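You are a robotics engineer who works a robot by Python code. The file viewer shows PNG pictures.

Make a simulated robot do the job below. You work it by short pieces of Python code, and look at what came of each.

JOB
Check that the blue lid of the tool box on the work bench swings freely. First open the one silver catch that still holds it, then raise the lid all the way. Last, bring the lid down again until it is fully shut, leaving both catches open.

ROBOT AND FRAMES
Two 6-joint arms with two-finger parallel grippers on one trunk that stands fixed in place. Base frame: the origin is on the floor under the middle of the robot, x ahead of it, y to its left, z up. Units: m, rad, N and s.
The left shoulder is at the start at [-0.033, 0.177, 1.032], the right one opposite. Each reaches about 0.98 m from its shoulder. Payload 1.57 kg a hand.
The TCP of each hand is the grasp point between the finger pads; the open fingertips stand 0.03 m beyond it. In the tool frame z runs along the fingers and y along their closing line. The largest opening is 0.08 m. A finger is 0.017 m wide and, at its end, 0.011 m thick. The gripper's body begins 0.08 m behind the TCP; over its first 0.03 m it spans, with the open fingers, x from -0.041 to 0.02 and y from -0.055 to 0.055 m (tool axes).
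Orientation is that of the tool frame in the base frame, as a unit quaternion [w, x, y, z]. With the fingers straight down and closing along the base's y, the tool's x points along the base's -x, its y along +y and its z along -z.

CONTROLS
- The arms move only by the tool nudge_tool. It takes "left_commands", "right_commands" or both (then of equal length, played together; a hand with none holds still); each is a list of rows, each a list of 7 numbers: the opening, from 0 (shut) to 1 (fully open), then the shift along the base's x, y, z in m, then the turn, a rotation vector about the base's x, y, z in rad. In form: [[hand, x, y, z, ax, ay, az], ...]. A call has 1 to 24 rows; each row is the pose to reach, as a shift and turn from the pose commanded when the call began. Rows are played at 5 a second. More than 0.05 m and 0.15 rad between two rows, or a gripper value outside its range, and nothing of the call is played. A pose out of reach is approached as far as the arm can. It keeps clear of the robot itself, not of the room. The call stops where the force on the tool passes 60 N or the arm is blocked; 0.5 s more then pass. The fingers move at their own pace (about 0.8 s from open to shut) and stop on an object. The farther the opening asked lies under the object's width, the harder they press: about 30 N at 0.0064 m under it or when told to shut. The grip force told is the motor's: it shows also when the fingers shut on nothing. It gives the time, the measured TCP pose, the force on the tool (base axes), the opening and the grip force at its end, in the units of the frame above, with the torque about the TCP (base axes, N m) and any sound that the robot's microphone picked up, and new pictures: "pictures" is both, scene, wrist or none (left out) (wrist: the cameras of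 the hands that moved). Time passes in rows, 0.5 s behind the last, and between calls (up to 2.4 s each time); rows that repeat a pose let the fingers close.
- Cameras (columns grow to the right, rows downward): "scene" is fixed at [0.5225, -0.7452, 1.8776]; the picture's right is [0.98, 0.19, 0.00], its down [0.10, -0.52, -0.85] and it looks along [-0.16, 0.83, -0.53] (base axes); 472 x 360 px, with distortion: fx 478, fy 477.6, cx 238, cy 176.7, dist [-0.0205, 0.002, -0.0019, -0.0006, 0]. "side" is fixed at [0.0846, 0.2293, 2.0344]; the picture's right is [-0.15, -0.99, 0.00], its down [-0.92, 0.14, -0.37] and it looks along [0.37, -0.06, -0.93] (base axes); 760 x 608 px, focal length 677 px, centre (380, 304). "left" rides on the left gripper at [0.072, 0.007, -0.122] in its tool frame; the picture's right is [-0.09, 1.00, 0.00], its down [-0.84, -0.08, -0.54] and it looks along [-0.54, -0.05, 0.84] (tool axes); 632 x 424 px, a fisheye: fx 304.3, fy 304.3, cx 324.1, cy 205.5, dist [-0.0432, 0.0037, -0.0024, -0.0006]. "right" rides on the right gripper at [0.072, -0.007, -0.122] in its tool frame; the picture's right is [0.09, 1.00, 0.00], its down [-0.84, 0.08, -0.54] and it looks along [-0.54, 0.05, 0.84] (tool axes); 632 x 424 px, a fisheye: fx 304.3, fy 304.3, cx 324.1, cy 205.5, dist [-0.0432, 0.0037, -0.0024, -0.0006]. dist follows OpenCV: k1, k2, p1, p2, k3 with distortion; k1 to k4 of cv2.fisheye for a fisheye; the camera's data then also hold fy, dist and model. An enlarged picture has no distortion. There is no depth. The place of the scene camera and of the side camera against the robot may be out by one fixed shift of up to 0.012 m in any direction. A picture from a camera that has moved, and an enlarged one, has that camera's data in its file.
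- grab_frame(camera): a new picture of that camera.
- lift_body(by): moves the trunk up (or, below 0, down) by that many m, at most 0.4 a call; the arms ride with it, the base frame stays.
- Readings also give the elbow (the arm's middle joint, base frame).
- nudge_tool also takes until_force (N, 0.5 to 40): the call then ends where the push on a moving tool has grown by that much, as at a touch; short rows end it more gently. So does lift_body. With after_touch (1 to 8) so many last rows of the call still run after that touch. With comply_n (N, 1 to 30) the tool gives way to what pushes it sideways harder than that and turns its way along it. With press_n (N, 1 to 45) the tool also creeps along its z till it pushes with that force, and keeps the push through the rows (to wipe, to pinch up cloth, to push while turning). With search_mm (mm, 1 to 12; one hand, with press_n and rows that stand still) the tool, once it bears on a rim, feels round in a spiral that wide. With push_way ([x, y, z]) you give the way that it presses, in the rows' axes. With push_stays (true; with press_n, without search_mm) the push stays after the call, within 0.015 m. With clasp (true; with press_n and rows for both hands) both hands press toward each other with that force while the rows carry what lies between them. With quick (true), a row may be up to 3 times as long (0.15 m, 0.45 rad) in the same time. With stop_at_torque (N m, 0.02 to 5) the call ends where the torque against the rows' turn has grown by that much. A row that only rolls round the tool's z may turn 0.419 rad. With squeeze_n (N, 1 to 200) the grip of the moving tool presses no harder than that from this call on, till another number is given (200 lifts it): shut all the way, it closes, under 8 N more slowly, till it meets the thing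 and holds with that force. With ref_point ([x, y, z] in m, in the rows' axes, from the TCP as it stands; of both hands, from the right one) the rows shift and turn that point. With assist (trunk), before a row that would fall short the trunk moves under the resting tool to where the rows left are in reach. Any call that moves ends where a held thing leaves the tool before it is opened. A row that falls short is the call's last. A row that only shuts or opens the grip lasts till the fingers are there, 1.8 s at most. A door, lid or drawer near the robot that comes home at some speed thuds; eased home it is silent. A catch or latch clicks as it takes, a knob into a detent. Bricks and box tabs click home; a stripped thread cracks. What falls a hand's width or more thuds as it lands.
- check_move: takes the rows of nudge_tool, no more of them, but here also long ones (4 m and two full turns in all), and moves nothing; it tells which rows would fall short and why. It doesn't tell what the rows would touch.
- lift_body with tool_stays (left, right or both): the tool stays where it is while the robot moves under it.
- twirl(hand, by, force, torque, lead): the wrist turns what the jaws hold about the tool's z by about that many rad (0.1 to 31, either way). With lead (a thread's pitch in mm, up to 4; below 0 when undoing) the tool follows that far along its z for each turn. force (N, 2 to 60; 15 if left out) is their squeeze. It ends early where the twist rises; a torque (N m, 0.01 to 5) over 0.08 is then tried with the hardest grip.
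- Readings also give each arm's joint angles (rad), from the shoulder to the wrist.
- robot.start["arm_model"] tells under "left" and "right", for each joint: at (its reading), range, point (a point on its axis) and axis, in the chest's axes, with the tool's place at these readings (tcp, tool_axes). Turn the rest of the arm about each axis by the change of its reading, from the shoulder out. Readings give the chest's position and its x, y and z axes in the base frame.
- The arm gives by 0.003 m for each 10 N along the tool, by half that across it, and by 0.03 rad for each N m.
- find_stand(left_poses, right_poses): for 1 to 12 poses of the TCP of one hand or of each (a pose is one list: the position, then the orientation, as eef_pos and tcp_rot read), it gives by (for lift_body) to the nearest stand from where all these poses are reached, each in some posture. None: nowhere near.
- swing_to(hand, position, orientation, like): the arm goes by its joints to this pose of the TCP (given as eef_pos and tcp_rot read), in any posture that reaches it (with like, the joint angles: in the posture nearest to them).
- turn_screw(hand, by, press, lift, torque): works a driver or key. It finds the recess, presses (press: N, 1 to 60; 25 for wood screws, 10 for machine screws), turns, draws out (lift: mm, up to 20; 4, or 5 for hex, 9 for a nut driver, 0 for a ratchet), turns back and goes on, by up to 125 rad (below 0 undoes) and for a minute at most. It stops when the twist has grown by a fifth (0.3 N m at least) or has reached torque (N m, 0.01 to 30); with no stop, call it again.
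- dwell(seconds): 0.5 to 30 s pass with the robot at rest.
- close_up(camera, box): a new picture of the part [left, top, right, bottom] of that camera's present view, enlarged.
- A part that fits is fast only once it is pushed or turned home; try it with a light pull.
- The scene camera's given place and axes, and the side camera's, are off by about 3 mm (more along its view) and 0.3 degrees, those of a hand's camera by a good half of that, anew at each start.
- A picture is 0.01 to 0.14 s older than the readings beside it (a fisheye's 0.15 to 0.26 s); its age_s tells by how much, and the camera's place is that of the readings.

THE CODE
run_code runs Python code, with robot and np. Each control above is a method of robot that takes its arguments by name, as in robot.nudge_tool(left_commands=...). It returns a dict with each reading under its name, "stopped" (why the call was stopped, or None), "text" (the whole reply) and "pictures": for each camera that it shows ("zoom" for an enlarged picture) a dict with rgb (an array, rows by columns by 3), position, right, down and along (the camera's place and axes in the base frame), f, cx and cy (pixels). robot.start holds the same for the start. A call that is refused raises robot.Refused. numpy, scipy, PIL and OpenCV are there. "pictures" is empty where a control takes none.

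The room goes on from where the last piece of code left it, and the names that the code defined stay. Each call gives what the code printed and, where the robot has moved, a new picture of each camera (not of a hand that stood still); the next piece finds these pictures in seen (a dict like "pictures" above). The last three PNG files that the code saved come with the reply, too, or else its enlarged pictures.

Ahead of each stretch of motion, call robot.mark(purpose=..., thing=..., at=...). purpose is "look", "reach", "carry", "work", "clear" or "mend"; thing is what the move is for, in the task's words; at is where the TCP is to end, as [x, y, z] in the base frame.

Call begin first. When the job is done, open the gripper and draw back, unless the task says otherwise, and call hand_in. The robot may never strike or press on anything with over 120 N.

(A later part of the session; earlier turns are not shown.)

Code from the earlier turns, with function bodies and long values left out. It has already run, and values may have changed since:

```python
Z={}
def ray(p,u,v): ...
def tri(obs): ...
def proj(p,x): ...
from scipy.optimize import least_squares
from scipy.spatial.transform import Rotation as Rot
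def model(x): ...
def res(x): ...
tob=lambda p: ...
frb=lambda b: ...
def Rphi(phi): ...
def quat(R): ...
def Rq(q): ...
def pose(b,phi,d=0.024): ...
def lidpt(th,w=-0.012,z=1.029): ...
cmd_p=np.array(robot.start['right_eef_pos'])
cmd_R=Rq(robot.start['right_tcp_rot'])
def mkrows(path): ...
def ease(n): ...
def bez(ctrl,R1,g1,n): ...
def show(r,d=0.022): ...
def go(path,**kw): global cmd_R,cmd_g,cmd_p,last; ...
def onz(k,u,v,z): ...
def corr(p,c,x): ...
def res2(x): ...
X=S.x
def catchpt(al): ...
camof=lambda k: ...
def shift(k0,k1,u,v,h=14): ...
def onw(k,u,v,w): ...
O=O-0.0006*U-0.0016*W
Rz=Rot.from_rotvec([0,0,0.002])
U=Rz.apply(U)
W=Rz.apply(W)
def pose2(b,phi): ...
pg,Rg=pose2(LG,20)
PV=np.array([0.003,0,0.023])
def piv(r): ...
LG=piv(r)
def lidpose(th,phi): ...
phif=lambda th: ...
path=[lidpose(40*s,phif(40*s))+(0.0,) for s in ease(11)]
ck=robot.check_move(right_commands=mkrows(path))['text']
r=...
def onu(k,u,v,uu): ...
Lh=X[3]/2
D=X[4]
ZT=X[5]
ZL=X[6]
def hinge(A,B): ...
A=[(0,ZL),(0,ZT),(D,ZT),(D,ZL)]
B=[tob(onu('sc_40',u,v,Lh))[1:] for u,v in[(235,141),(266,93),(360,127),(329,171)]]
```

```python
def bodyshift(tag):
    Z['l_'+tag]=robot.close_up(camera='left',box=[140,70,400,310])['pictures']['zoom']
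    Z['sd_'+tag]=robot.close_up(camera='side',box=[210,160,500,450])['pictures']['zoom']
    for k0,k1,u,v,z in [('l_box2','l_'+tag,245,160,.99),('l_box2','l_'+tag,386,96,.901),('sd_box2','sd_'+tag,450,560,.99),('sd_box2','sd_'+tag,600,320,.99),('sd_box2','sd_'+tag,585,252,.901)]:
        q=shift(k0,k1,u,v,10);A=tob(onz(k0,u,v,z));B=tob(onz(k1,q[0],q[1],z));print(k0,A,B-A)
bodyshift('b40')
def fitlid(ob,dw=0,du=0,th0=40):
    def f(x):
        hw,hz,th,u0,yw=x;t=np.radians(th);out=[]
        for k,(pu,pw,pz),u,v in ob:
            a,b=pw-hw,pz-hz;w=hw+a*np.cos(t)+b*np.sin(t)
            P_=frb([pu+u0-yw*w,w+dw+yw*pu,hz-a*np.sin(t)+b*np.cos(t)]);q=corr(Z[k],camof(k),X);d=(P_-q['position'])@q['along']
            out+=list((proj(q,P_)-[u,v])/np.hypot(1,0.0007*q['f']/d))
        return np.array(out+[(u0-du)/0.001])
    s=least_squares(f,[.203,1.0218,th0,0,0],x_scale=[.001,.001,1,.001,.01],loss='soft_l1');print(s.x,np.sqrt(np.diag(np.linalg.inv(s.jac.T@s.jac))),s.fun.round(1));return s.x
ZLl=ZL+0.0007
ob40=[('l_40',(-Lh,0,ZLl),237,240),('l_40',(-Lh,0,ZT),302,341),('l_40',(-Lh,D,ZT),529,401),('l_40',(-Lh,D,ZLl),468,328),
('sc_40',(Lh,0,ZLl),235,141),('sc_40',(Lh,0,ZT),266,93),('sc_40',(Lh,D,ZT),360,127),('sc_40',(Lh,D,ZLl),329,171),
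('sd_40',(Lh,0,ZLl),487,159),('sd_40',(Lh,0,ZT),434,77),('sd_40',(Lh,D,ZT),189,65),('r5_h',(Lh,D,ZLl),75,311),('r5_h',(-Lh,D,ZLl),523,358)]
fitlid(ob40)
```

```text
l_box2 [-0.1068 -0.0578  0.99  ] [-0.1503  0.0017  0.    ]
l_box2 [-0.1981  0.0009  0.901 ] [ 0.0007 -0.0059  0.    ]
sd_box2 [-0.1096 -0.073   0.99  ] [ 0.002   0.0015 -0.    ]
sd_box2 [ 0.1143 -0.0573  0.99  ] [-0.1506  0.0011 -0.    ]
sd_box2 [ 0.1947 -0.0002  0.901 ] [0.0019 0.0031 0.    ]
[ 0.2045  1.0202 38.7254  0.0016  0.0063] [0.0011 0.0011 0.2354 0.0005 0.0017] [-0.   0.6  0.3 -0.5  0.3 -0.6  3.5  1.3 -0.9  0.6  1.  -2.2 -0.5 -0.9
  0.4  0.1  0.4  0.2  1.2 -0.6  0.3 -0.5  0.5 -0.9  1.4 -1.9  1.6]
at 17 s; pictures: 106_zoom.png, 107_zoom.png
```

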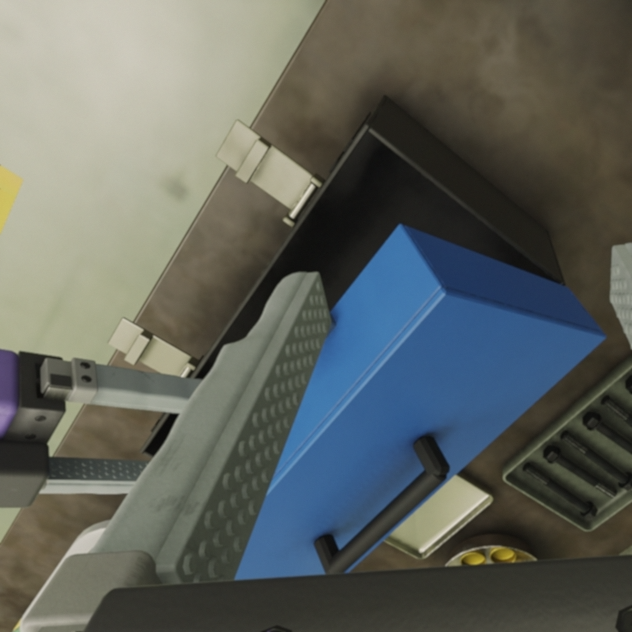

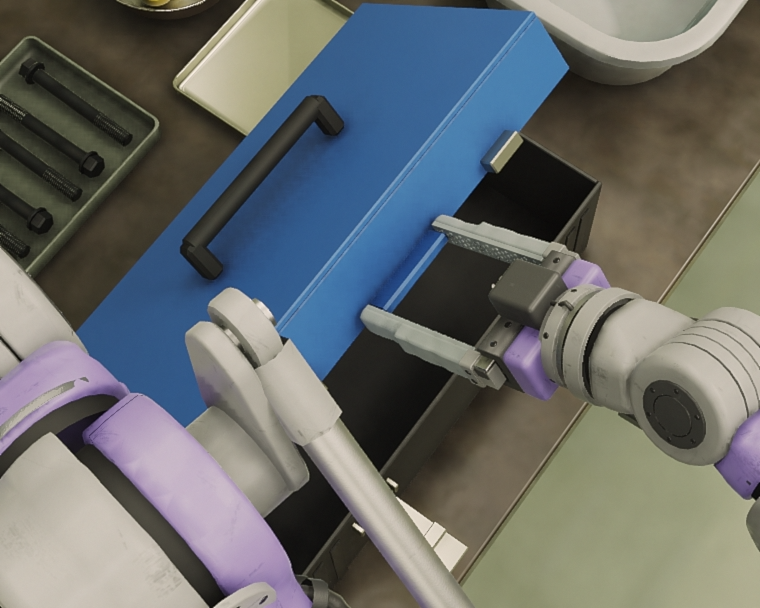

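```python
O=O+0.0015*W+0.0010*U;Rz=Rot.from_rotvec([0,0,0.005]);U=Rz.apply(U);W=Rz.apply(W)
HW,HZ=0.204,1.022
def lidpose(th,phi,dr=0):
    b=lidpt(th,LG[1]-dr,LG[2]);b[0]=0.0002;return pose2(b,phi)
def ang(b): return np.degrees(np.arctan2(b[2]-HZ,HW-b[1])-np.arctan2(LG[2]-HZ,HW-LG[1])),np.hypot(b[2]-HZ,HW-b[1])
th0=ang(tob(cmd_p+cmd_R.apply(PV)))[0];print(th0,ang(piv(r)),ang(LG))
path=[lidpose(t,phif(t))+(0.0,) for t in [th0+(85-th0)*s for s in ease(11)]]
ck=robot.check_move(right_commands=mkrows(path))['text'];print(ck)
if ck.startswith('every'):
    robot.mark(purpose='work',thing='blue lid',at=list(map(float,path[-1][0])))
    r=go(path);print(ang(piv(r)))
    Z['l_85']=robot.close_up(camera='left',box=[220,100,440,320])['pictures']['zoom']
    Z['sc_85']=robot.close_up(camera='scene',box=[280,160,360,230])['pictures']['zoom']
    Z['r6_g']=robot.close_up(camera='right',box=[220,90,430,260])['pictures']['zoom']
```

```text
39.08912456942293 (np.float64(38.918136550215195), np.float64(0.21451434955867166)) (np.float64(0.0), np.float64(0.21506282672262328))
every row is in reach
time_s: 19.4
left_eef_pos: [0.2867, 0.366, 1.3474]
left_tcp_rot: [-0.001, 0.0, 1.0, 0.001]
left_ft_force: [0.5, 0.9, 0.0]
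left_ft_torque: [0.01, -0.05, 0.05]
left_gripper_width: 0.0802
left_grasp_force: 0.0
left_joint angles: [0.618, -0.003, 0.0, 0.798, 0.058, 1.491, -0.62]
left_elbow: [0.0002, 0.177, 1.3728]
right_eef_pos: [0.5585, 0.277, 1.251]
right_tcp_rot: [0.43, -0.341, 0.817, 0.179]
right_ft_force: [-0.3, 0.5, -4.9]
right_ft_torque: [-0.15, -0.03, -0.48]
right_gripper_width: 0.0701
right_grasp_force: 18.5
right_joint angles: [-0.649, 0.377, 0.0, 1.354, 0.168, 0.538, -0.276]
right_elbow: [0.0956, -0.0995, 1.3368]
right joints allow a turn about the tool's z of: [3.316, -2.618]
trunk travel left (down, up): [-0.311, 0.017]
chest position: [-0.0638, 0.0001, 1.035]
chest axes: [[0.9951, 0.0, -0.099], [0.0, 1.0, -0.0002], [0.099, 0.0002, 0.9951]]
pivot(box) [-0.0006  0.1934  1.2385] phi 34.50139283650205 F(box) [-0.5649  0.1444 -4.9   ] T(box) [-0.0855 -0.1268 -0.48  ] err [ 0.0018  0.003  -0.0009] [-0.0068  0.0056 -0.0003]
(np.float64(85.86392896664896), np.float64(0.21380636766382036))
at 19 s; pictures: scene, right, side, 110_zoom.png, 111_zoom.png, 112_zoom.png
```

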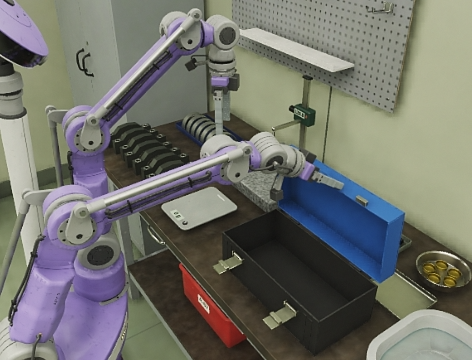

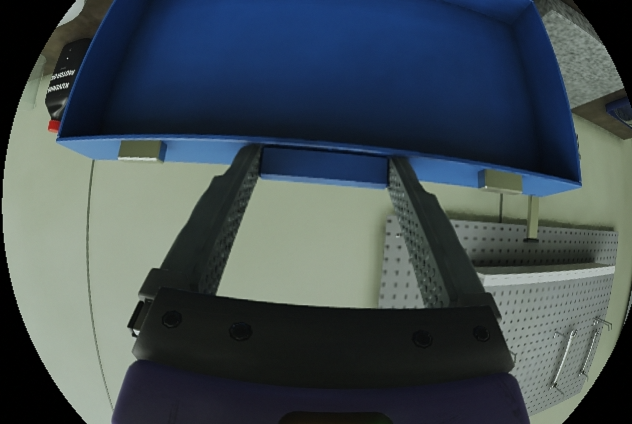

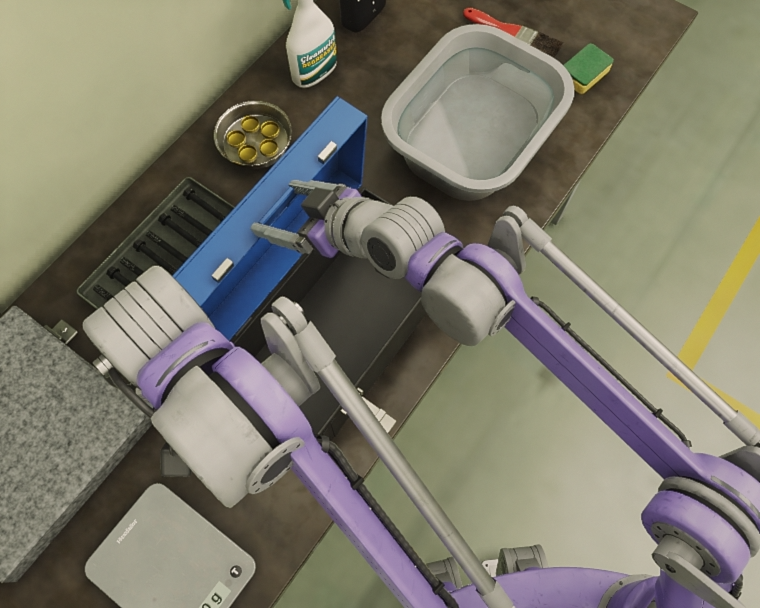

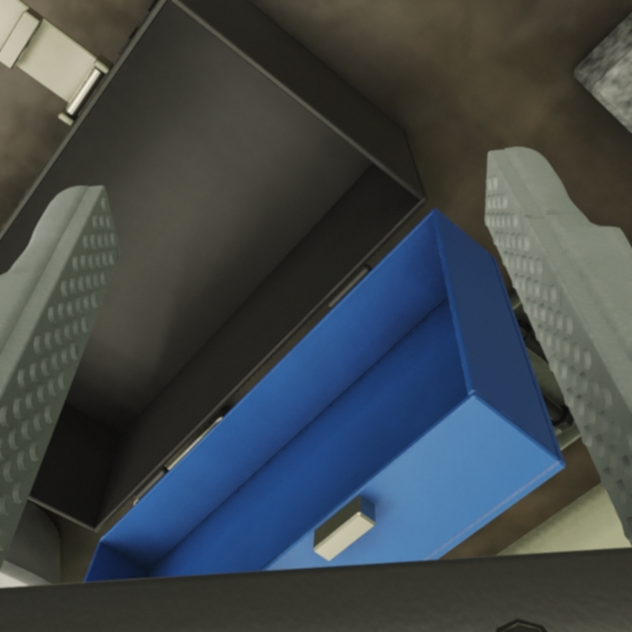

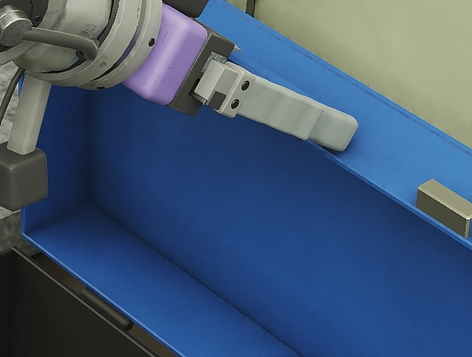

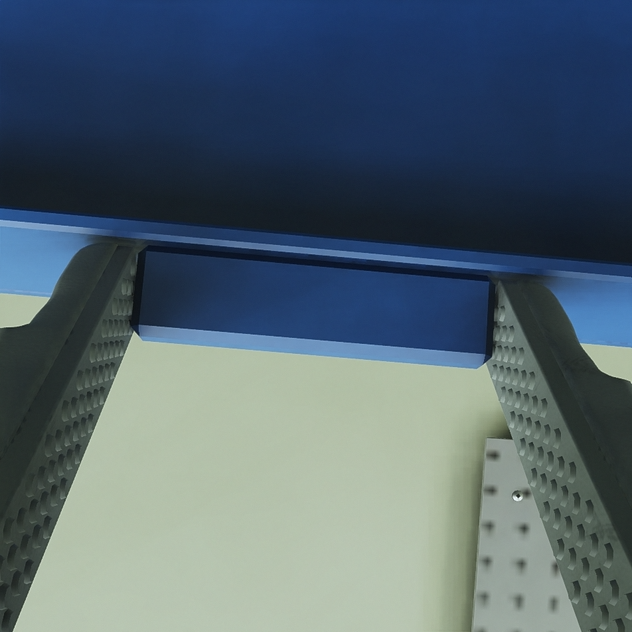

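```python
ths=np.linspace(85,116,25)[1:]
path=[lidpose(t,phif(t),-0.001*min(1,(i+1)/3))+(0.0,) for i,t in enumerate(ths)]
ck=robot.check_move(right_commands=mkrows(path))['text'];print(ck)
Z['sc_b85']=robot.close_up(camera='scene',box=[205,185,395,360])['pictures']['zoom']
if ck.startswith('every'):
    robot.mark(purpose='work',thing='blue lid',at=list(map(float,lidpose(108,phif(108))[0])))
    r=go(path,until_force=2.2);print(r['stopped'],ang(piv(r)))
    Z['sc_bo']=robot.close_up(camera='scene',box=[205,185,395,360])['pictures']['zoom']
    Z['r7_g']=robot.close_up(camera='right',box=[220,90,430,260])['pictures']['zoom']
```

```text
every row is in reach
time_s: 20.4
left_eef_pos: [0.2864, 0.3661, 1.3474]
left_tcp_rot: [-0.001, 0.0, 1.0, 0.001]
left_ft_force: [0.2, -0.4, -0.3]
left_ft_torque: [0.01, 0.01, 0.02]
left_gripper_width: 0.0802
left_grasp_force: 0.1
left_joint angles: [0.618, -0.003, 0.0, 0.799, 0.058, 1.491, -0.62]
left_elbow: [0.0002, 0.177, 1.3728]
right_eef_pos: [0.5603, 0.2781, 1.2507]
right_tcp_rot: [0.433, -0.34, 0.815, 0.181]
right_ft_force: [1.3, 0.9, -3.0]
right_ft_torque: [-0.16, -0.13, -0.5]
right_gripper_width: 0.0701
right_grasp_force: 18.6
right_joint angles: [-0.649, 0.384, 0.0, 1.353, 0.169, 0.532, -0.276]
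right_elbow: [0.1003, -0.101, 1.3382]
right joints allow a turn about the tool's z of: [3.316, -2.618]
trunk travel left (down, up): [-0.311, 0.017]
chest position: [-0.0639, 0.0002, 1.035]
chest axes: [[0.9951, 0.0, -0.0989], [0.0, 1.0, -0.0003], [0.0989, 0.0003, 0.9951]]
stopped in row 2 (right hand): the force on the tool changed by as much as was asked; the commanded pose now lies on the row's line, as far along as the tool got
pivot(box) [-0.0001  0.1956  1.2384] phi 34.023510153003556 F(box) [ 0.291   1.5541 -3.    ] T(box) [-0.0223 -0.2049 -0.5   ] err [0. 0. 0.] [0. 0. 0.]
stopped in row 2 (right hand): the force on the tool changed by as much as was asked; the commanded pose now lies on the row's line, as far along as the tool got (np.float64(86.44487991090332), np.float64(0.21354551586885726))
at 20 s; pictures: scene, side, 115_zoom.png, 117_zoom.png, 118_zoom.png
```

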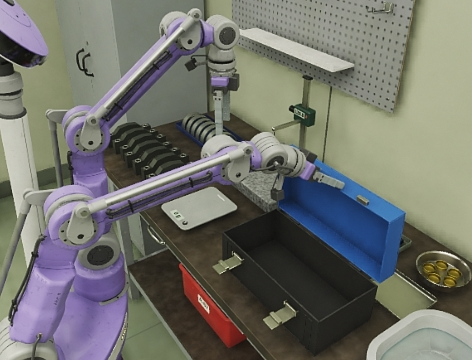

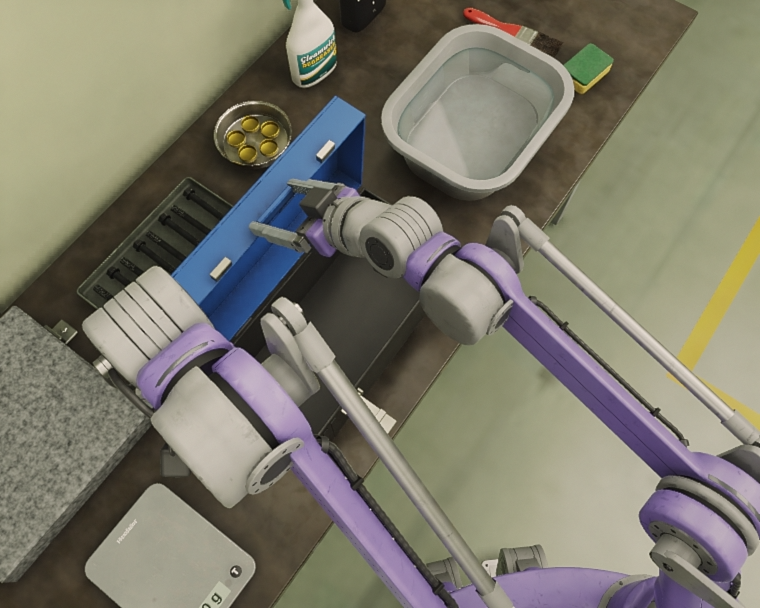

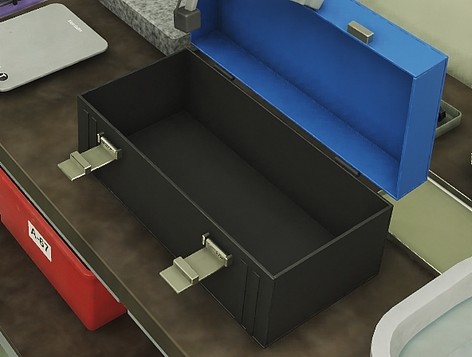

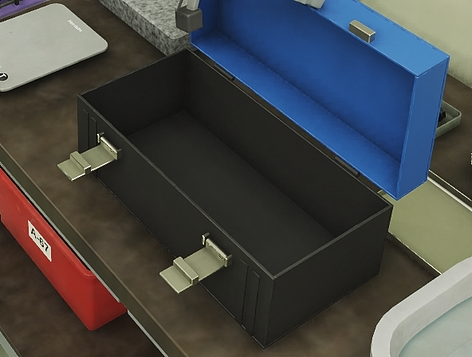

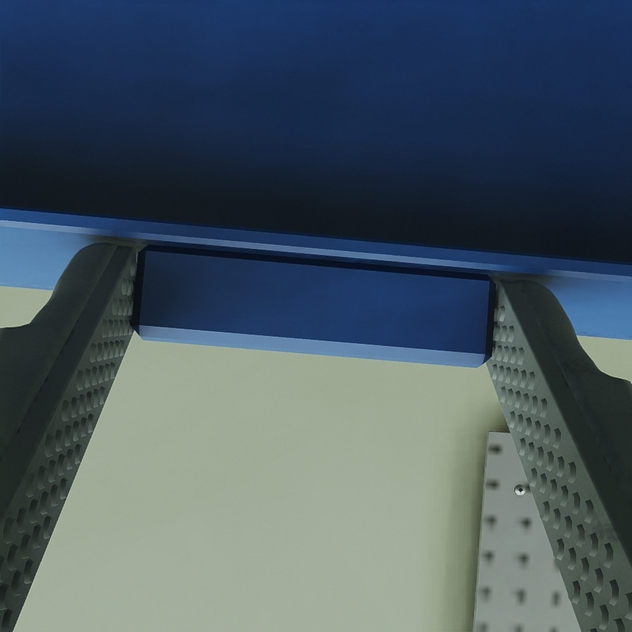

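```python
t0=ang(piv(r))[0]
cmd_p,cmd_R=lidpose(t0,phif(t0),-0.0004)
ths=np.linspace(t0,116,25)[1:]
path=[lidpose(t,phif(t),-0.0004-0.0006*min(1,(i+1)/6))+(0.0,) for i,t in enumerate(ths)]
r=go(path,until_force=4.0);print(r['stopped'],ang(piv(r)))
Z['sc_bo']=robot.close_up(camera='scene',box=[205,185,395,360])['pictures']['zoom']
Z['r7_g']=robot.close_up(camera='right',box=[220,90,430,260])['pictures']['zoom']
```

```text
time_s: 21.8
left_eef_pos: [0.286, 0.3667, 1.3466]
left_tcp_rot: [-0.001, 0.0, 1.0, 0.001]
left_ft_force: [0.1, -0.1, -0.4]
left_ft_torque: [0.03, 0.01, 0.0]
left_gripper_width: 0.0802
left_grasp_force: 0.1
left_joint angles: [0.618, -0.005, 0.0, 0.799, 0.058, 1.491, -0.62]
left_elbow: [-0.0014, 0.177, 1.373]
right_eef_pos: [0.5678, 0.2869, 1.251]
right_tcp_rot: [0.442, -0.338, 0.81, 0.184]
right_ft_force: [-0.8, 1.5, 0.8]
right_ft_torque: [0.18, 0.09, 0.56]
right_gripper_width: 0.0701
right_grasp_force: 18.8
right_joint angles: [-0.649, 0.412, 0.0, 1.354, 0.185, 0.511, -0.29]
right_elbow: [0.1047, -0.0932, 1.3348]
right joints allow a turn about the tool's z of: [3.316, -2.618]
trunk travel left (down, up): [-0.311, 0.017]
chest position: [-0.0643, 0.0002, 1.035]
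chest axes: [[0.9952, 0.0, -0.0983], [0.0, 1.0, -0.0003], [0.0983, 0.0003, 0.9952]]
stopped in row 4 (right hand): the force on the tool changed by as much as was asked; the commanded pose now lies on the row's line, as far along as the tool got
pivot(box) [-0.001   0.2074  1.2391] phi 32.77627025766282 F(box) [-1.6237  0.5035  0.8   ] T(box) [0.0646 0.1906 0.56  ] err [0. 0. 0.] [0. 0. 0.]
stopped in row 4 (right hand): the force on the tool changed by as much as was asked; the commanded pose now lies on the row's line, as far along as the tool got (np.float64(89.62635959887754), np.float64(0.21404205401785298))
at 22 s; pictures: scene, right, side, 121_zoom.png, 122_zoom.png
```

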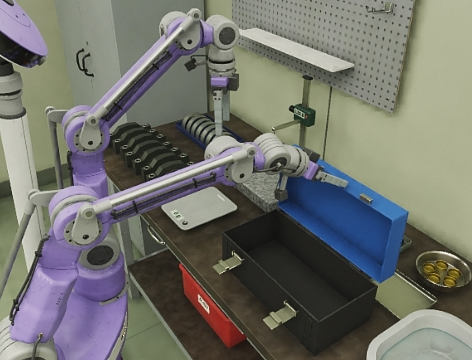

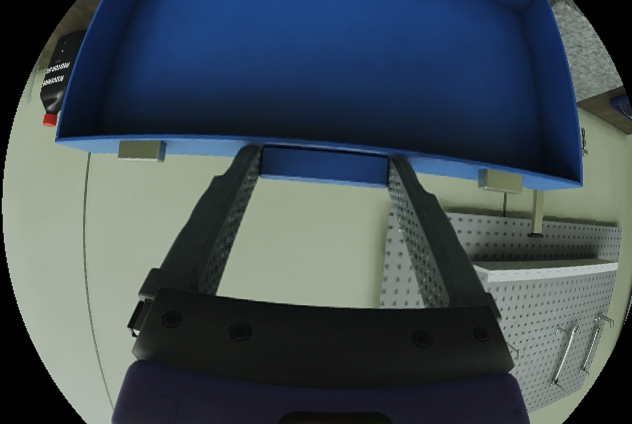

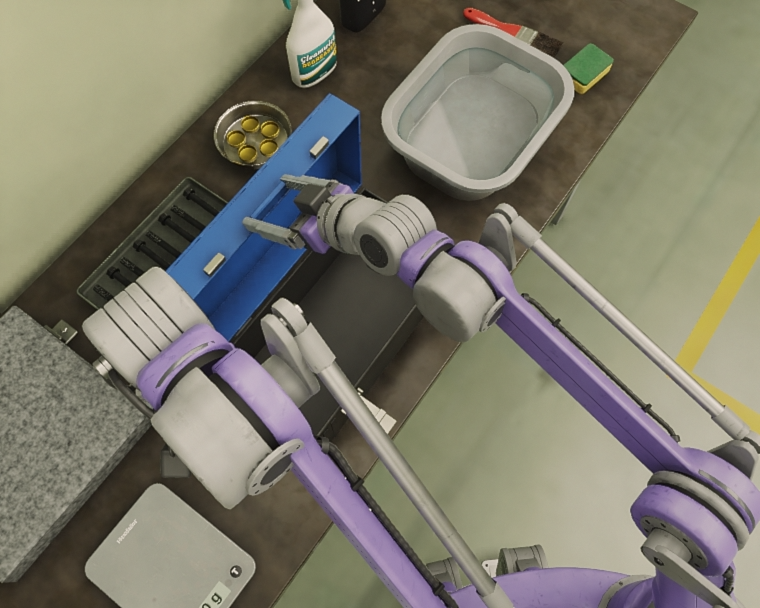

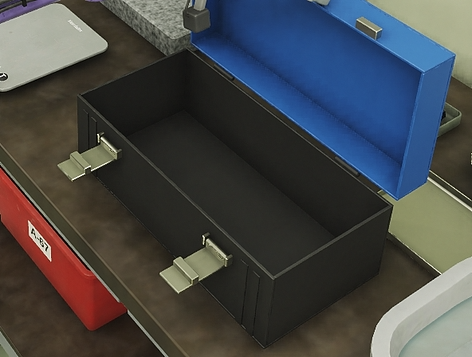

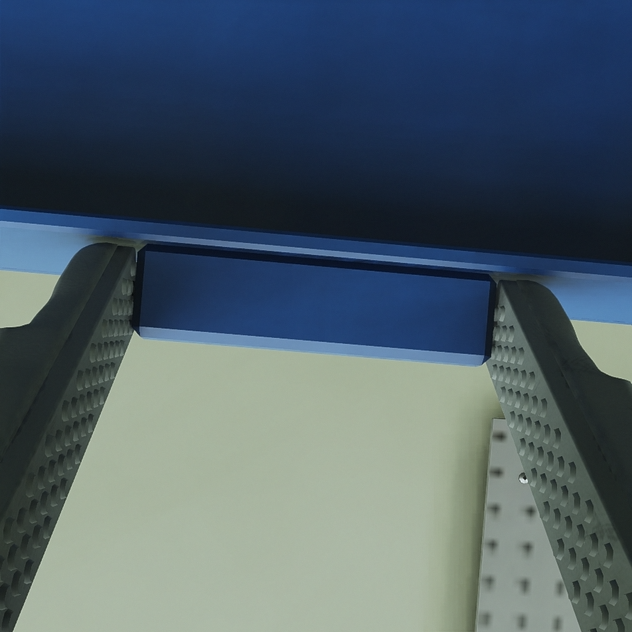

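```python
def track(k0,k1):
    out=[]
    for u,v in[(88,162),(195,266),(273,280),(390,208)]:
        out.append(shift(k0,k1,u,v,10)-[u,v])
    print('body px shift',np.array(out).round(2).tolist())
t0=ang(piv(r))[0]
cmd_p,cmd_R=lidpose(t0,phif(t0),-0.0007)
ths=np.linspace(t0,103,11)[1:]
path=[lidpose(t,phif(t),-0.0007)+(0.0,) for t in ths]
r=go(path,until_force=8.0);print(r['stopped'],ang(piv(r)))
Z['sc_bo2']=robot.close_up(camera='scene',box=[205,185,395,360])['pictures']['zoom']
Z['r7_g']=robot.close_up(camera='right',box=[220,90,430,260])['pictures']['zoom']
track('sc_bo','sc_bo2')
```

```text
time_s: 24.2
left_eef_pos: [0.2876, 0.3648, 1.3458]
left_tcp_rot: [-0.001, 0.0, 1.0, 0.001]
left_ft_force: [-0.2, 0.4, 0.4]
left_ft_torque: [0.03, 0.0, 0.0]
left_gripper_width: 0.0802
left_grasp_force: 0.0
left_joint angles: [0.618, -0.003, 0.0, 0.799, 0.058, 1.491, -0.62]
left_elbow: [-0.0024, 0.1772, 1.3726]
right_eef_pos: [0.6024, 0.3215, 1.2414]
right_tcp_rot: [0.47, -0.332, 0.793, 0.197]
right_ft_force: [0.7, -0.9, -3.8]
right_ft_torque: [-0.2, 0.08, -0.57]
right_gripper_width: 0.07
right_grasp_force: 18.1
right_joint angles: [-0.658, 0.553, 0.0, 1.342, 0.215, 0.44, -0.314]
right_elbow: [0.1395, -0.0652, 1.3077]
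right joints allow a turn about the tool's z of: [3.316, -2.618]
trunk travel left (down, up): [-0.311, 0.017]
chest position: [-0.0638, -0.0, 1.0351]
chest axes: [[0.9951, 0.0, -0.0989], [0.0, 1.0, -0.0001], [0.0989, 0.0001, 0.9951]]
pivot(box) [-0.0008  0.2571  1.2308] phi 28.682043575254188 F(box) [ 1.1306 -0.1474 -3.8   ] T(box) [-0.1984 -0.0838 -0.57  ] err [-0.0003  0.001  -0.0022] [-0.0008  0.0013  0.0025]
None (np.float64(103.26052093672001), np.float64(0.21233422089833068))
body px shift [[0.6, -0.22], [0.93, -0.39], [0.85, -0.25], [0.72, -0.19]]
at 24 s; pictures: scene, right, side, 125_zoom.png, 126_zoom.png
```

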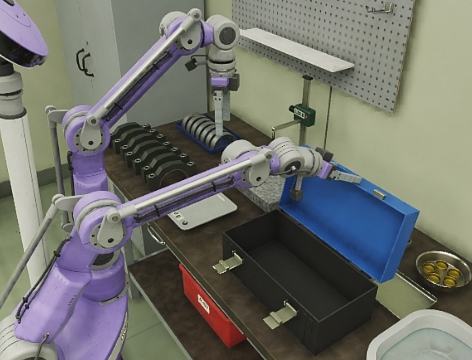

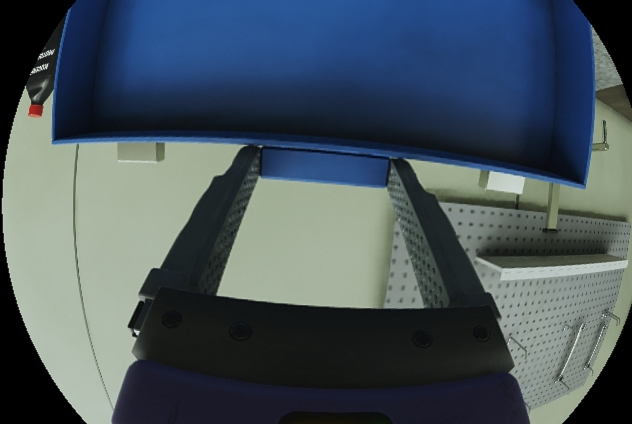

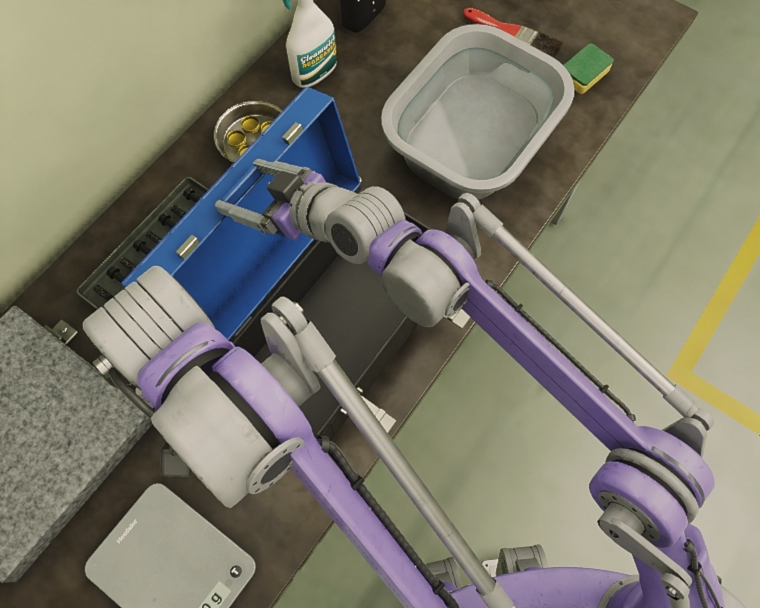

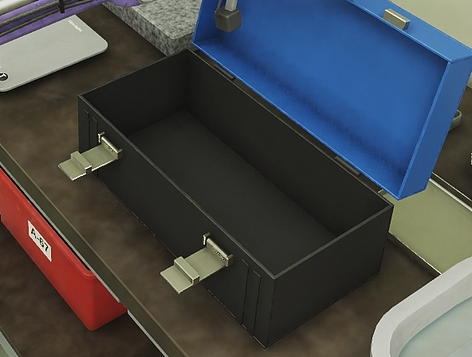

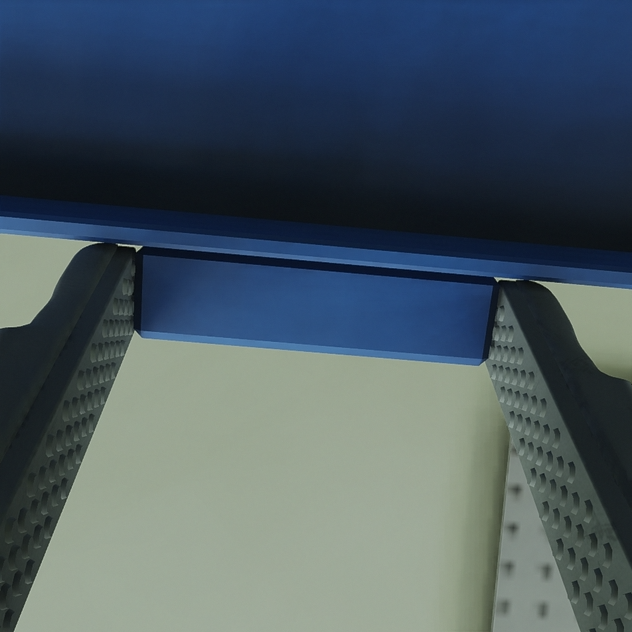

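```python
ths=np.linspace(103,111,8)[1:]
path=[lidpose(t,phif(t),-0.0009)+(0.0,) for t in ths]
robot.mark(purpose='work',thing='blue lid',at=list(map(float,path[-1][0])))
r=go(path,until_force=8.0);print(r['stopped'],ang(piv(r)))
Z['sc_bo3']=robot.close_up(camera='scene',box=[205,185,395,360])['pictures']['zoom']
Z['r7_g']=robot.close_up(camera='right',box=[220,90,430,260])['pictures']['zoom']
track('sc_bo2','sc_bo3')
```

```text
time_s: 26.0
left_eef_pos: [0.2857, 0.3644, 1.3465]
left_tcp_rot: [-0.001, 0.0, 1.0, 0.001]
left_ft_force: [-0.3, 0.1, -0.4]
left_ft_torque: [0.03, -0.04, -0.03]
left_gripper_width: 0.0802
left_grasp_force: 0.0
left_joint angles: [0.618, -0.005, 0.0, 0.799, 0.058, 1.491, -0.62]
left_elbow: [-0.0015, 0.1728, 1.3718]
right_eef_pos: [0.62, 0.3392, 1.2344]
right_tcp_rot: [0.496, -0.326, 0.777, 0.208]
right_ft_force: [-2.2, -1.2, 3.2]
right_ft_torque: [-0.08, -0.03, -0.53]
right_gripper_width: 0.07
right_grasp_force: 17.4
right_joint angles: [-0.66, 0.621, 0.0, 1.365, 0.267, 0.377, -0.36]
right_elbow: [0.151, -0.0563, 1.295]
right joints allow a turn about the tool's z of: [3.316, -2.618]
trunk travel left (down, up): [-0.311, 0.017]
chest position: [-0.0647, -0.0004, 1.035]
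chest axes: [[0.9952, 0.0, -0.0979], [0.0, 1.0, 0.0003], [0.0979, -0.0003, 0.9952]]
pivot(box) [-0.0007  0.2827  1.2251] phi 24.89938223814197 F(box) [-0.7198 -2.4004  3.2   ] T(box) [-0.0358 -0.0776 -0.53  ] err [-0.0021 -0.0009  0.0016] [-0.0013  0.0011  0.0037]
None (np.float64(110.33038127688235), np.float64(0.21480205824110923))
body px shift [[3.72, -8.59], [-12.05, -0.41], [5.71, -8.96], [3.83, -2.6]]
at 26 s; pictures: scene, right, side, 129_zoom.png, 130_zoom.png
```

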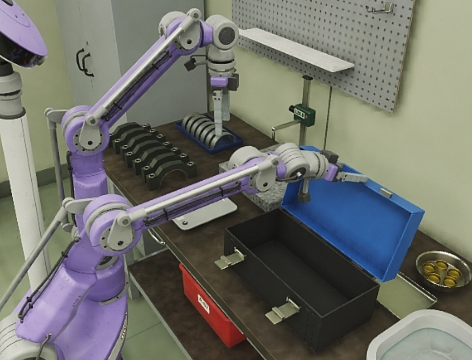

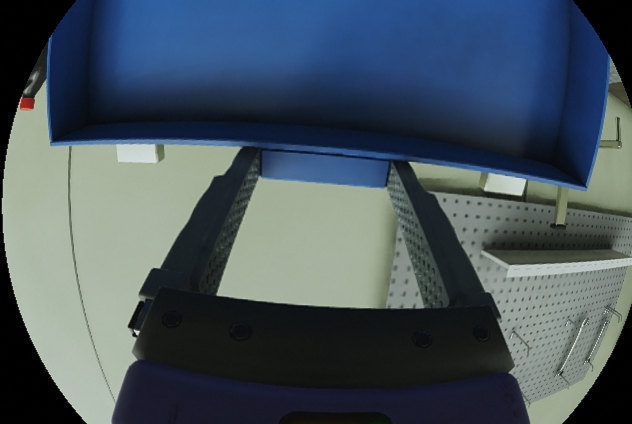

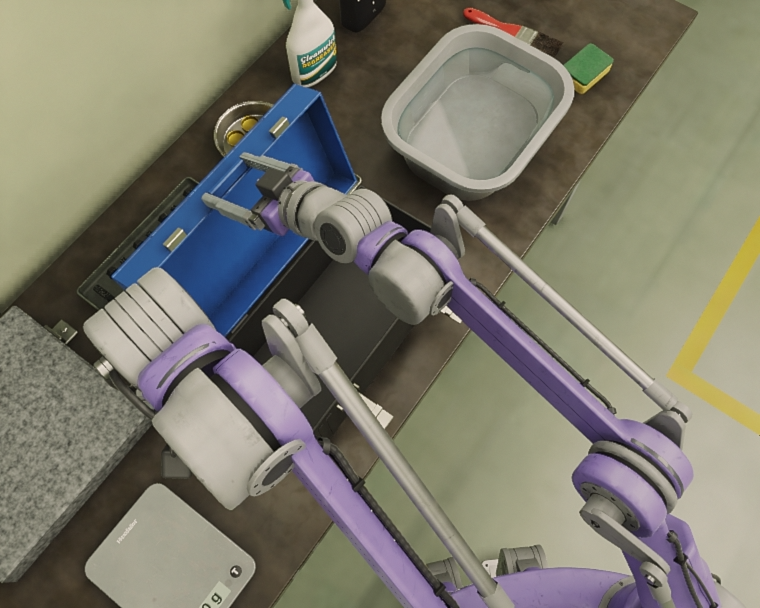

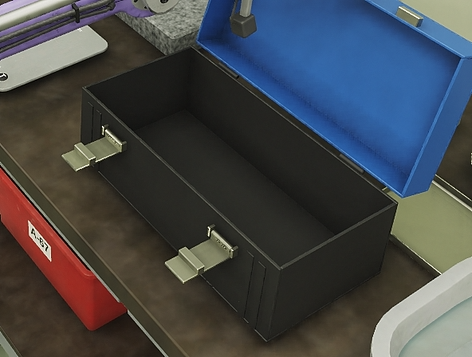

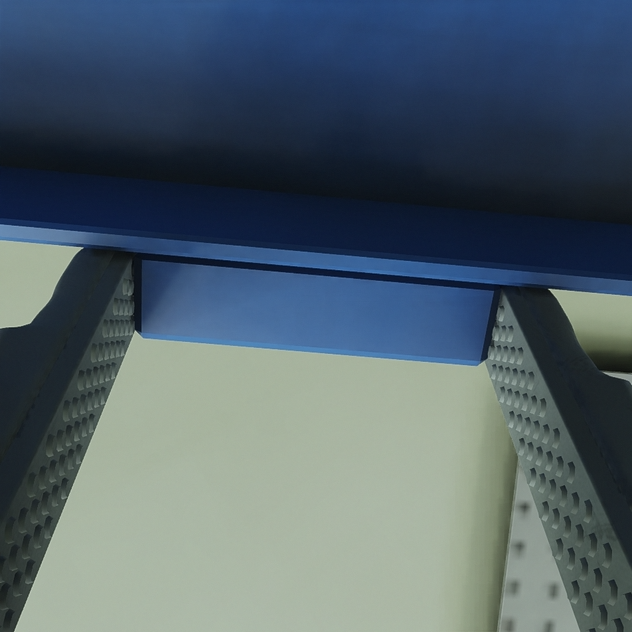

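```python
O=O+0.001*W
steps=np.array([.8,1.3,1.5,1.5,1.7,2.6,3.8,5,6,6.6,7,7,7,7,7,6.8,6.3,5.6,4.8,4,3.2,2.4,1.6,.8]);steps[5:]*=(103-steps[:5].sum())/steps[5:].sum()
ths=111-np.cumsum(steps);print(ths.round(1))
path=[lidpose(t,phif(t),float(np.interp(t,[30,90],[-0.0003,-0.0009])))+(0.0,) for t in ths]
ck=robot.check_move(right_commands=mkrows(path))['text'];print(ck)
if ck.startswith('every'):
    robot.mark(purpose='work',thing='blue lid',at=list(map(float,lidpose(0,20)[0])))
    r=go(path);print(r['stopped'],ang(piv(r)))
    Z['sc_bo4']=robot.close_up(camera='scene',box=[205,185,395,360])['pictures']['zoom']
    Z['r8_g']=robot.close_up(camera='right',box=[220,90,430,260])['pictures']['zoom']
    track('sc_bo2','sc_bo4')
```

```text
[110.2 108.9 107.4 105.9 104.2 101.6  97.7  92.6  86.5  79.8  72.6  65.5
  58.4  51.3  44.1  37.2  30.8  25.1  20.2  16.1  12.9  10.4   8.8   8. ]
every row is in reach
time_s: 31.1
left_eef_pos: [0.2858, 0.3643, 1.3466]
left_tcp_rot: [-0.001, 0.0, 1.0, 0.001]
left_ft_force: [0.1, -0.6, -0.4]
left_ft_torque: [-0.04, 0.02, 0.04]
left_gripper_width: 0.0802
left_grasp_force: 0.1
left_joint angles: [0.618, -0.003, 0.0, 0.799, 0.058, 1.491, -0.62]
left_elbow: [0.0022, 0.1758, 1.3742]
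right_eef_pos: [0.4153, 0.132, 1.0673]
right_tcp_rot: [0.517, -0.319, 0.764, 0.216]
right_ft_force: [-4.6, -3.5, -0.9]
right_ft_torque: [0.1, -0.11, 0.02]
right_gripper_width: 0.07
right_grasp_force: 18.7
right_joint angles: [-0.511, -0.042, 0.0, 2.236, 0.661, 0.4, -0.777]
right_elbow: [-0.0103, -0.1862, 1.3742]
right joints allow a turn about the tool's z of: [3.665, -2.269]
trunk travel left (down, up): [-0.311, 0.017]
chest position: [-0.0647, -0.0004, 1.035]
chest axes: [[0.9952, 0.0, -0.0981], [0.0, 1.0, 0.0003], [0.0981, -0.0003, 0.9952]]
pivot(box) [-0.0005 -0.0091  1.0591] phi 21.82261570205657 F(box) [-0.808  -5.7234 -0.9   ] T(box) [ 0.1485 -0.0079  0.02  ] err [-0.0013 -0.0004 -0.    ] [ 0.0053 -0.005   0.0005]
None (np.float64(7.981724099943251), np.float64(0.21594296108394082))
body px shift [[14.11, 6.96], [0.09, -0.31], [-0.03, -0.03], [2.19, -10.64]]
at 31 s; pictures: scene, right, side, 134_zoom.png, 135_zoom.png
```

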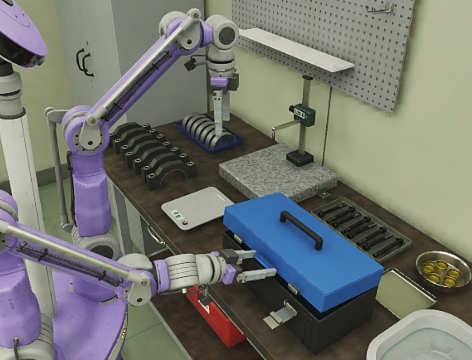

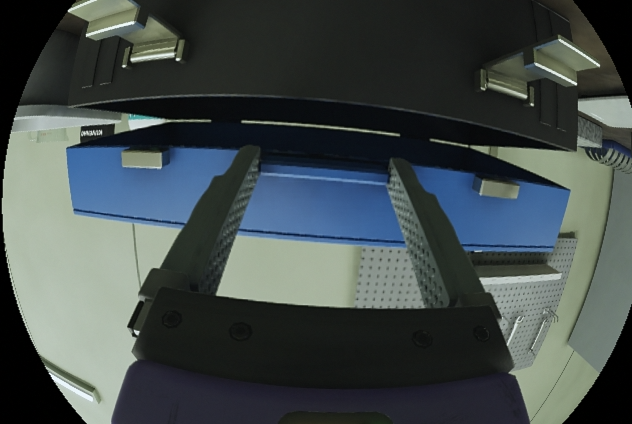

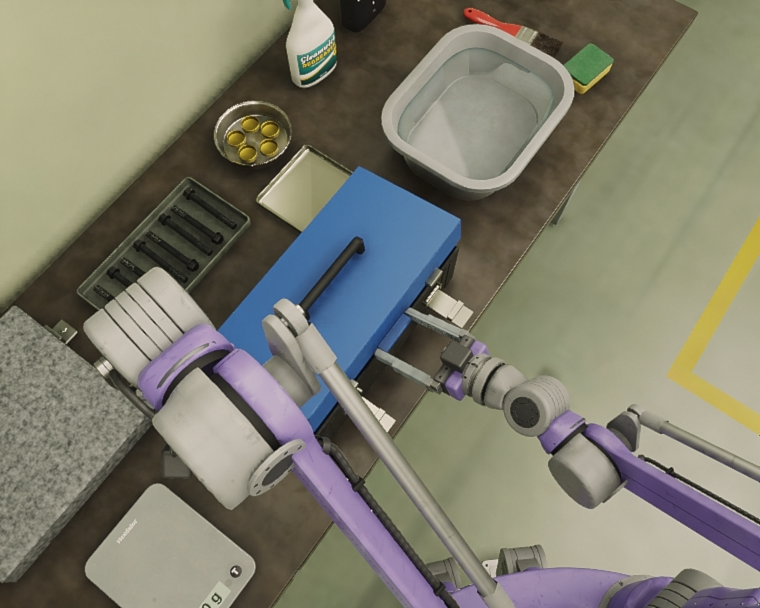

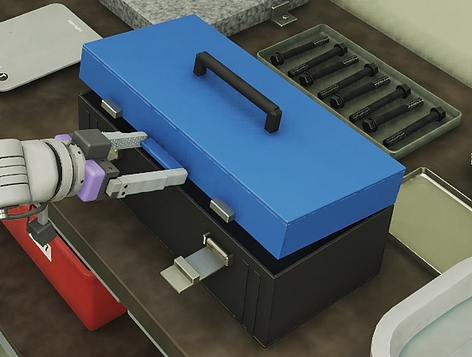

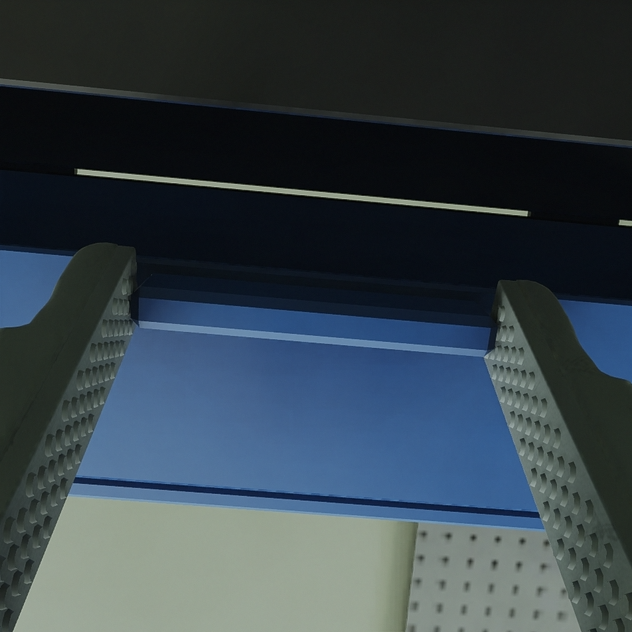

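```python
ths=np.array([7,5.8,4.6,3.4,2.4,1.6,0.9,0.3,-0.2,-0.7])
path=[lidpose(t,phif(t),min(0.0009,-0.0003+0.0004*(i+1)))+(0.0,) for i,t in enumerate(ths)]
r=go(path,until_force=11);print(r['stopped'],ang(piv(r)))
Z['sc_sh']=robot.close_up(camera='scene',box=[205,185,395,360])['pictures']['zoom']
Z['r9_g']=robot.close_up(camera='right',box=[220,90,430,260])['pictures']['zoom']
```

```text
time_s: 33.7
left_eef_pos: [0.2867, 0.3657, 1.3473]
left_tcp_rot: [-0.001, 0.0, 1.0, 0.001]
left_ft_force: [0.3, 0.0, 0.0]
left_ft_torque: [-0.02, 0.01, 0.01]
left_gripper_width: 0.0802
left_grasp_force: 0.1
left_joint angles: [0.618, -0.003, 0.0, 0.798, 0.058, 1.491, -0.62]
left_elbow: [0.0022, 0.1758, 1.3742]
right_eef_pos: [0.4134, 0.1299, 1.0375]
right_tcp_rot: [0.533, -0.314, 0.754, 0.222]
right_ft_force: [0.4, -1.2, 3.4]
right_ft_torque: [0.14, -0.01, 0.62]
right_gripper_width: 0.07
right_grasp_force: 18.1
right_joint angles: [-0.501, 0.049, 0.0, 2.398, 0.757, 0.377, -0.867]
right_elbow: [0.0143, -0.1679, 1.371]
right joints allow a turn about the tool's z of: [3.84, -2.094]
trunk travel left (down, up): [-0.311, 0.017]
chest position: [-0.0644, -0.0001, 1.0349]
chest axes: [[0.9951, 0.0, -0.0985], [0.0, 1.0, 0.0], [0.0985, 0.0, 0.9951]]
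stopped in row 10 (right hand): the force on the tool changed by as much as was asked; the commanded pose now lies on the row's line, as far along as the tool got
pivot(box) [-0.0003 -0.0116  1.0302] phi 19.48604233398269 F(box) [ 1.1284 -0.5716  3.4   ] T(box) [0.1065 0.0914 0.62  ] err [0. 0. 0.] [0. 0. 0.]
stopped in row 10 (right hand): the force on the tool changed by as much as was asked; the commanded pose now lies on the row's line, as far along as the tool got (np.float64(0.2604013642302682), np.float64(0.2156968977433158))
at 34 s; pictures: scene, right, side, 138_zoom.png, 139_zoom.png
```

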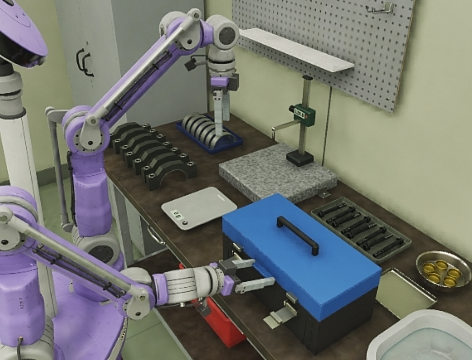

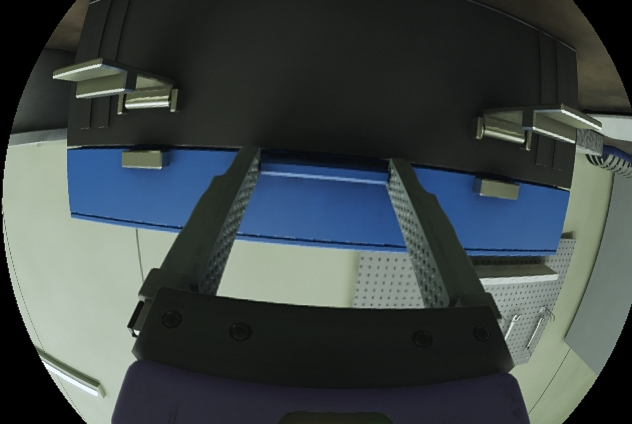

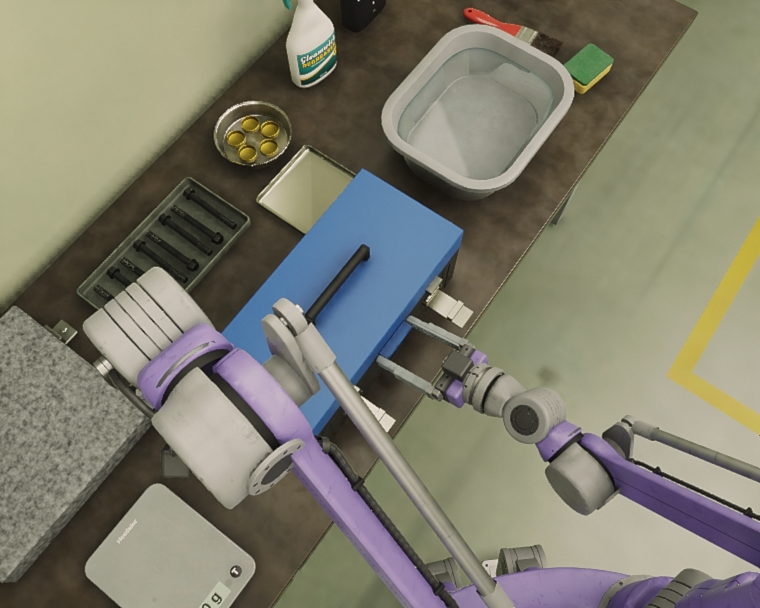

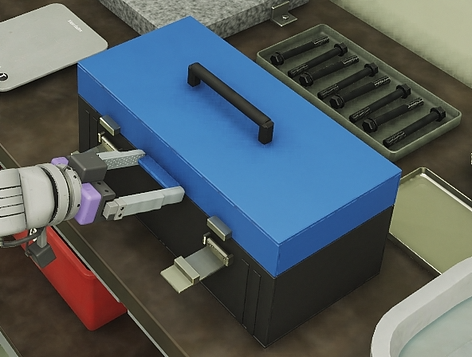

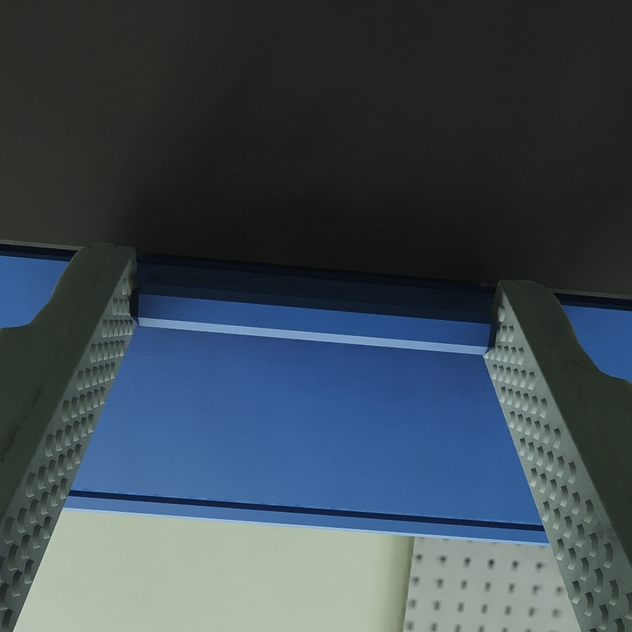

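```python
zt=cmd_R.apply([0,0,1]);pe,Re=pose2([0,-0.11,1.11],28)
cmd_g=1.0
path=[(cmd_p,cmd_R,1.0)]+bez([cmd_p-zt*0.06,pe],Re,1.0,7)
ck=robot.check_move(right_commands=mkrows(path))['text'];print(ck)
if ck.startswith('every'):
    robot.mark(purpose='clear',thing='blue lid',at=list(map(float,pe)))
    r=go(path)
    Z['sc_end']=robot.close_up(camera='scene',box=[205,185,395,360])['pictures']['zoom']
    Z['sc_end2']=robot.close_up(camera='scene',box=[250,280,310,340])['pictures']['zoom']
    for u,v in[(77,63),(276,246),(400,172),(189,16),(195,266),(218,228)]: print(shift('sc_box','sc_end',u,v,8)-[u,v])
```

```text
every row is in reach
time_s: 36.0
left_eef_pos: [0.2868, 0.3657, 1.3472]
left_tcp_rot: [-0.001, 0.0, 1.0, 0.001]
left_ft_force: [0.6, -1.1, 0.3]
left_ft_torque: [-0.02, 0.01, 0.04]
left_gripper_width: 0.0802
left_grasp_force: 0.0
left_joint angles: [0.618, -0.003, 0.0, 0.799, 0.058, 1.491, -0.62]
left_elbow: [0.0022, 0.1758, 1.3742]
right_eef_pos: [0.3442, 0.0588, 1.1241]
right_tcp_rot: [0.473, -0.33, 0.793, 0.198]
right_ft_force: [0.3, 0.1, 0.1]
right_ft_torque: [0.0, -0.02, 0.01]
right_gripper_width: 0.08
right_grasp_force: 0.1
right_joint angles: [-0.417, -0.499, 0.0, 1.831, 0.639, 0.536, -0.785]
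right_elbow: [-0.1549, -0.2435, 1.3474]
right joints allow a turn about the tool's z of: [3.665, -2.094]
trunk travel left (down, up): [-0.311, 0.017]
chest position: [-0.0643, -0.0001, 1.035]
chest axes: [[0.9951, 0.0, -0.0985], [0.0, 1.0, 0.0], [0.0985, 0.0, 0.9951]]
pivot(box) [ 0.0005 -0.1122  1.1137] phi 28.326305140819574 F(box) [0.1429 0.2821 0.1   ] T(box) [ 0.0141 -0.0142  0.01  ] err [-0.0015 -0.0022  0.0007] [-0.0027  0.0053 -0.0009]
[ 0.8528 -0.1324]
[ 2.277  -1.3945]
[ 1.6346 -1.2064]
[ 0.0275 -0.2133]
[ 2.2302 -0.9047]
[ 1.9812 -1.1393]
at 36 s; pictures: scene, right, side, 143_zoom.png, 144_zoom.png
```

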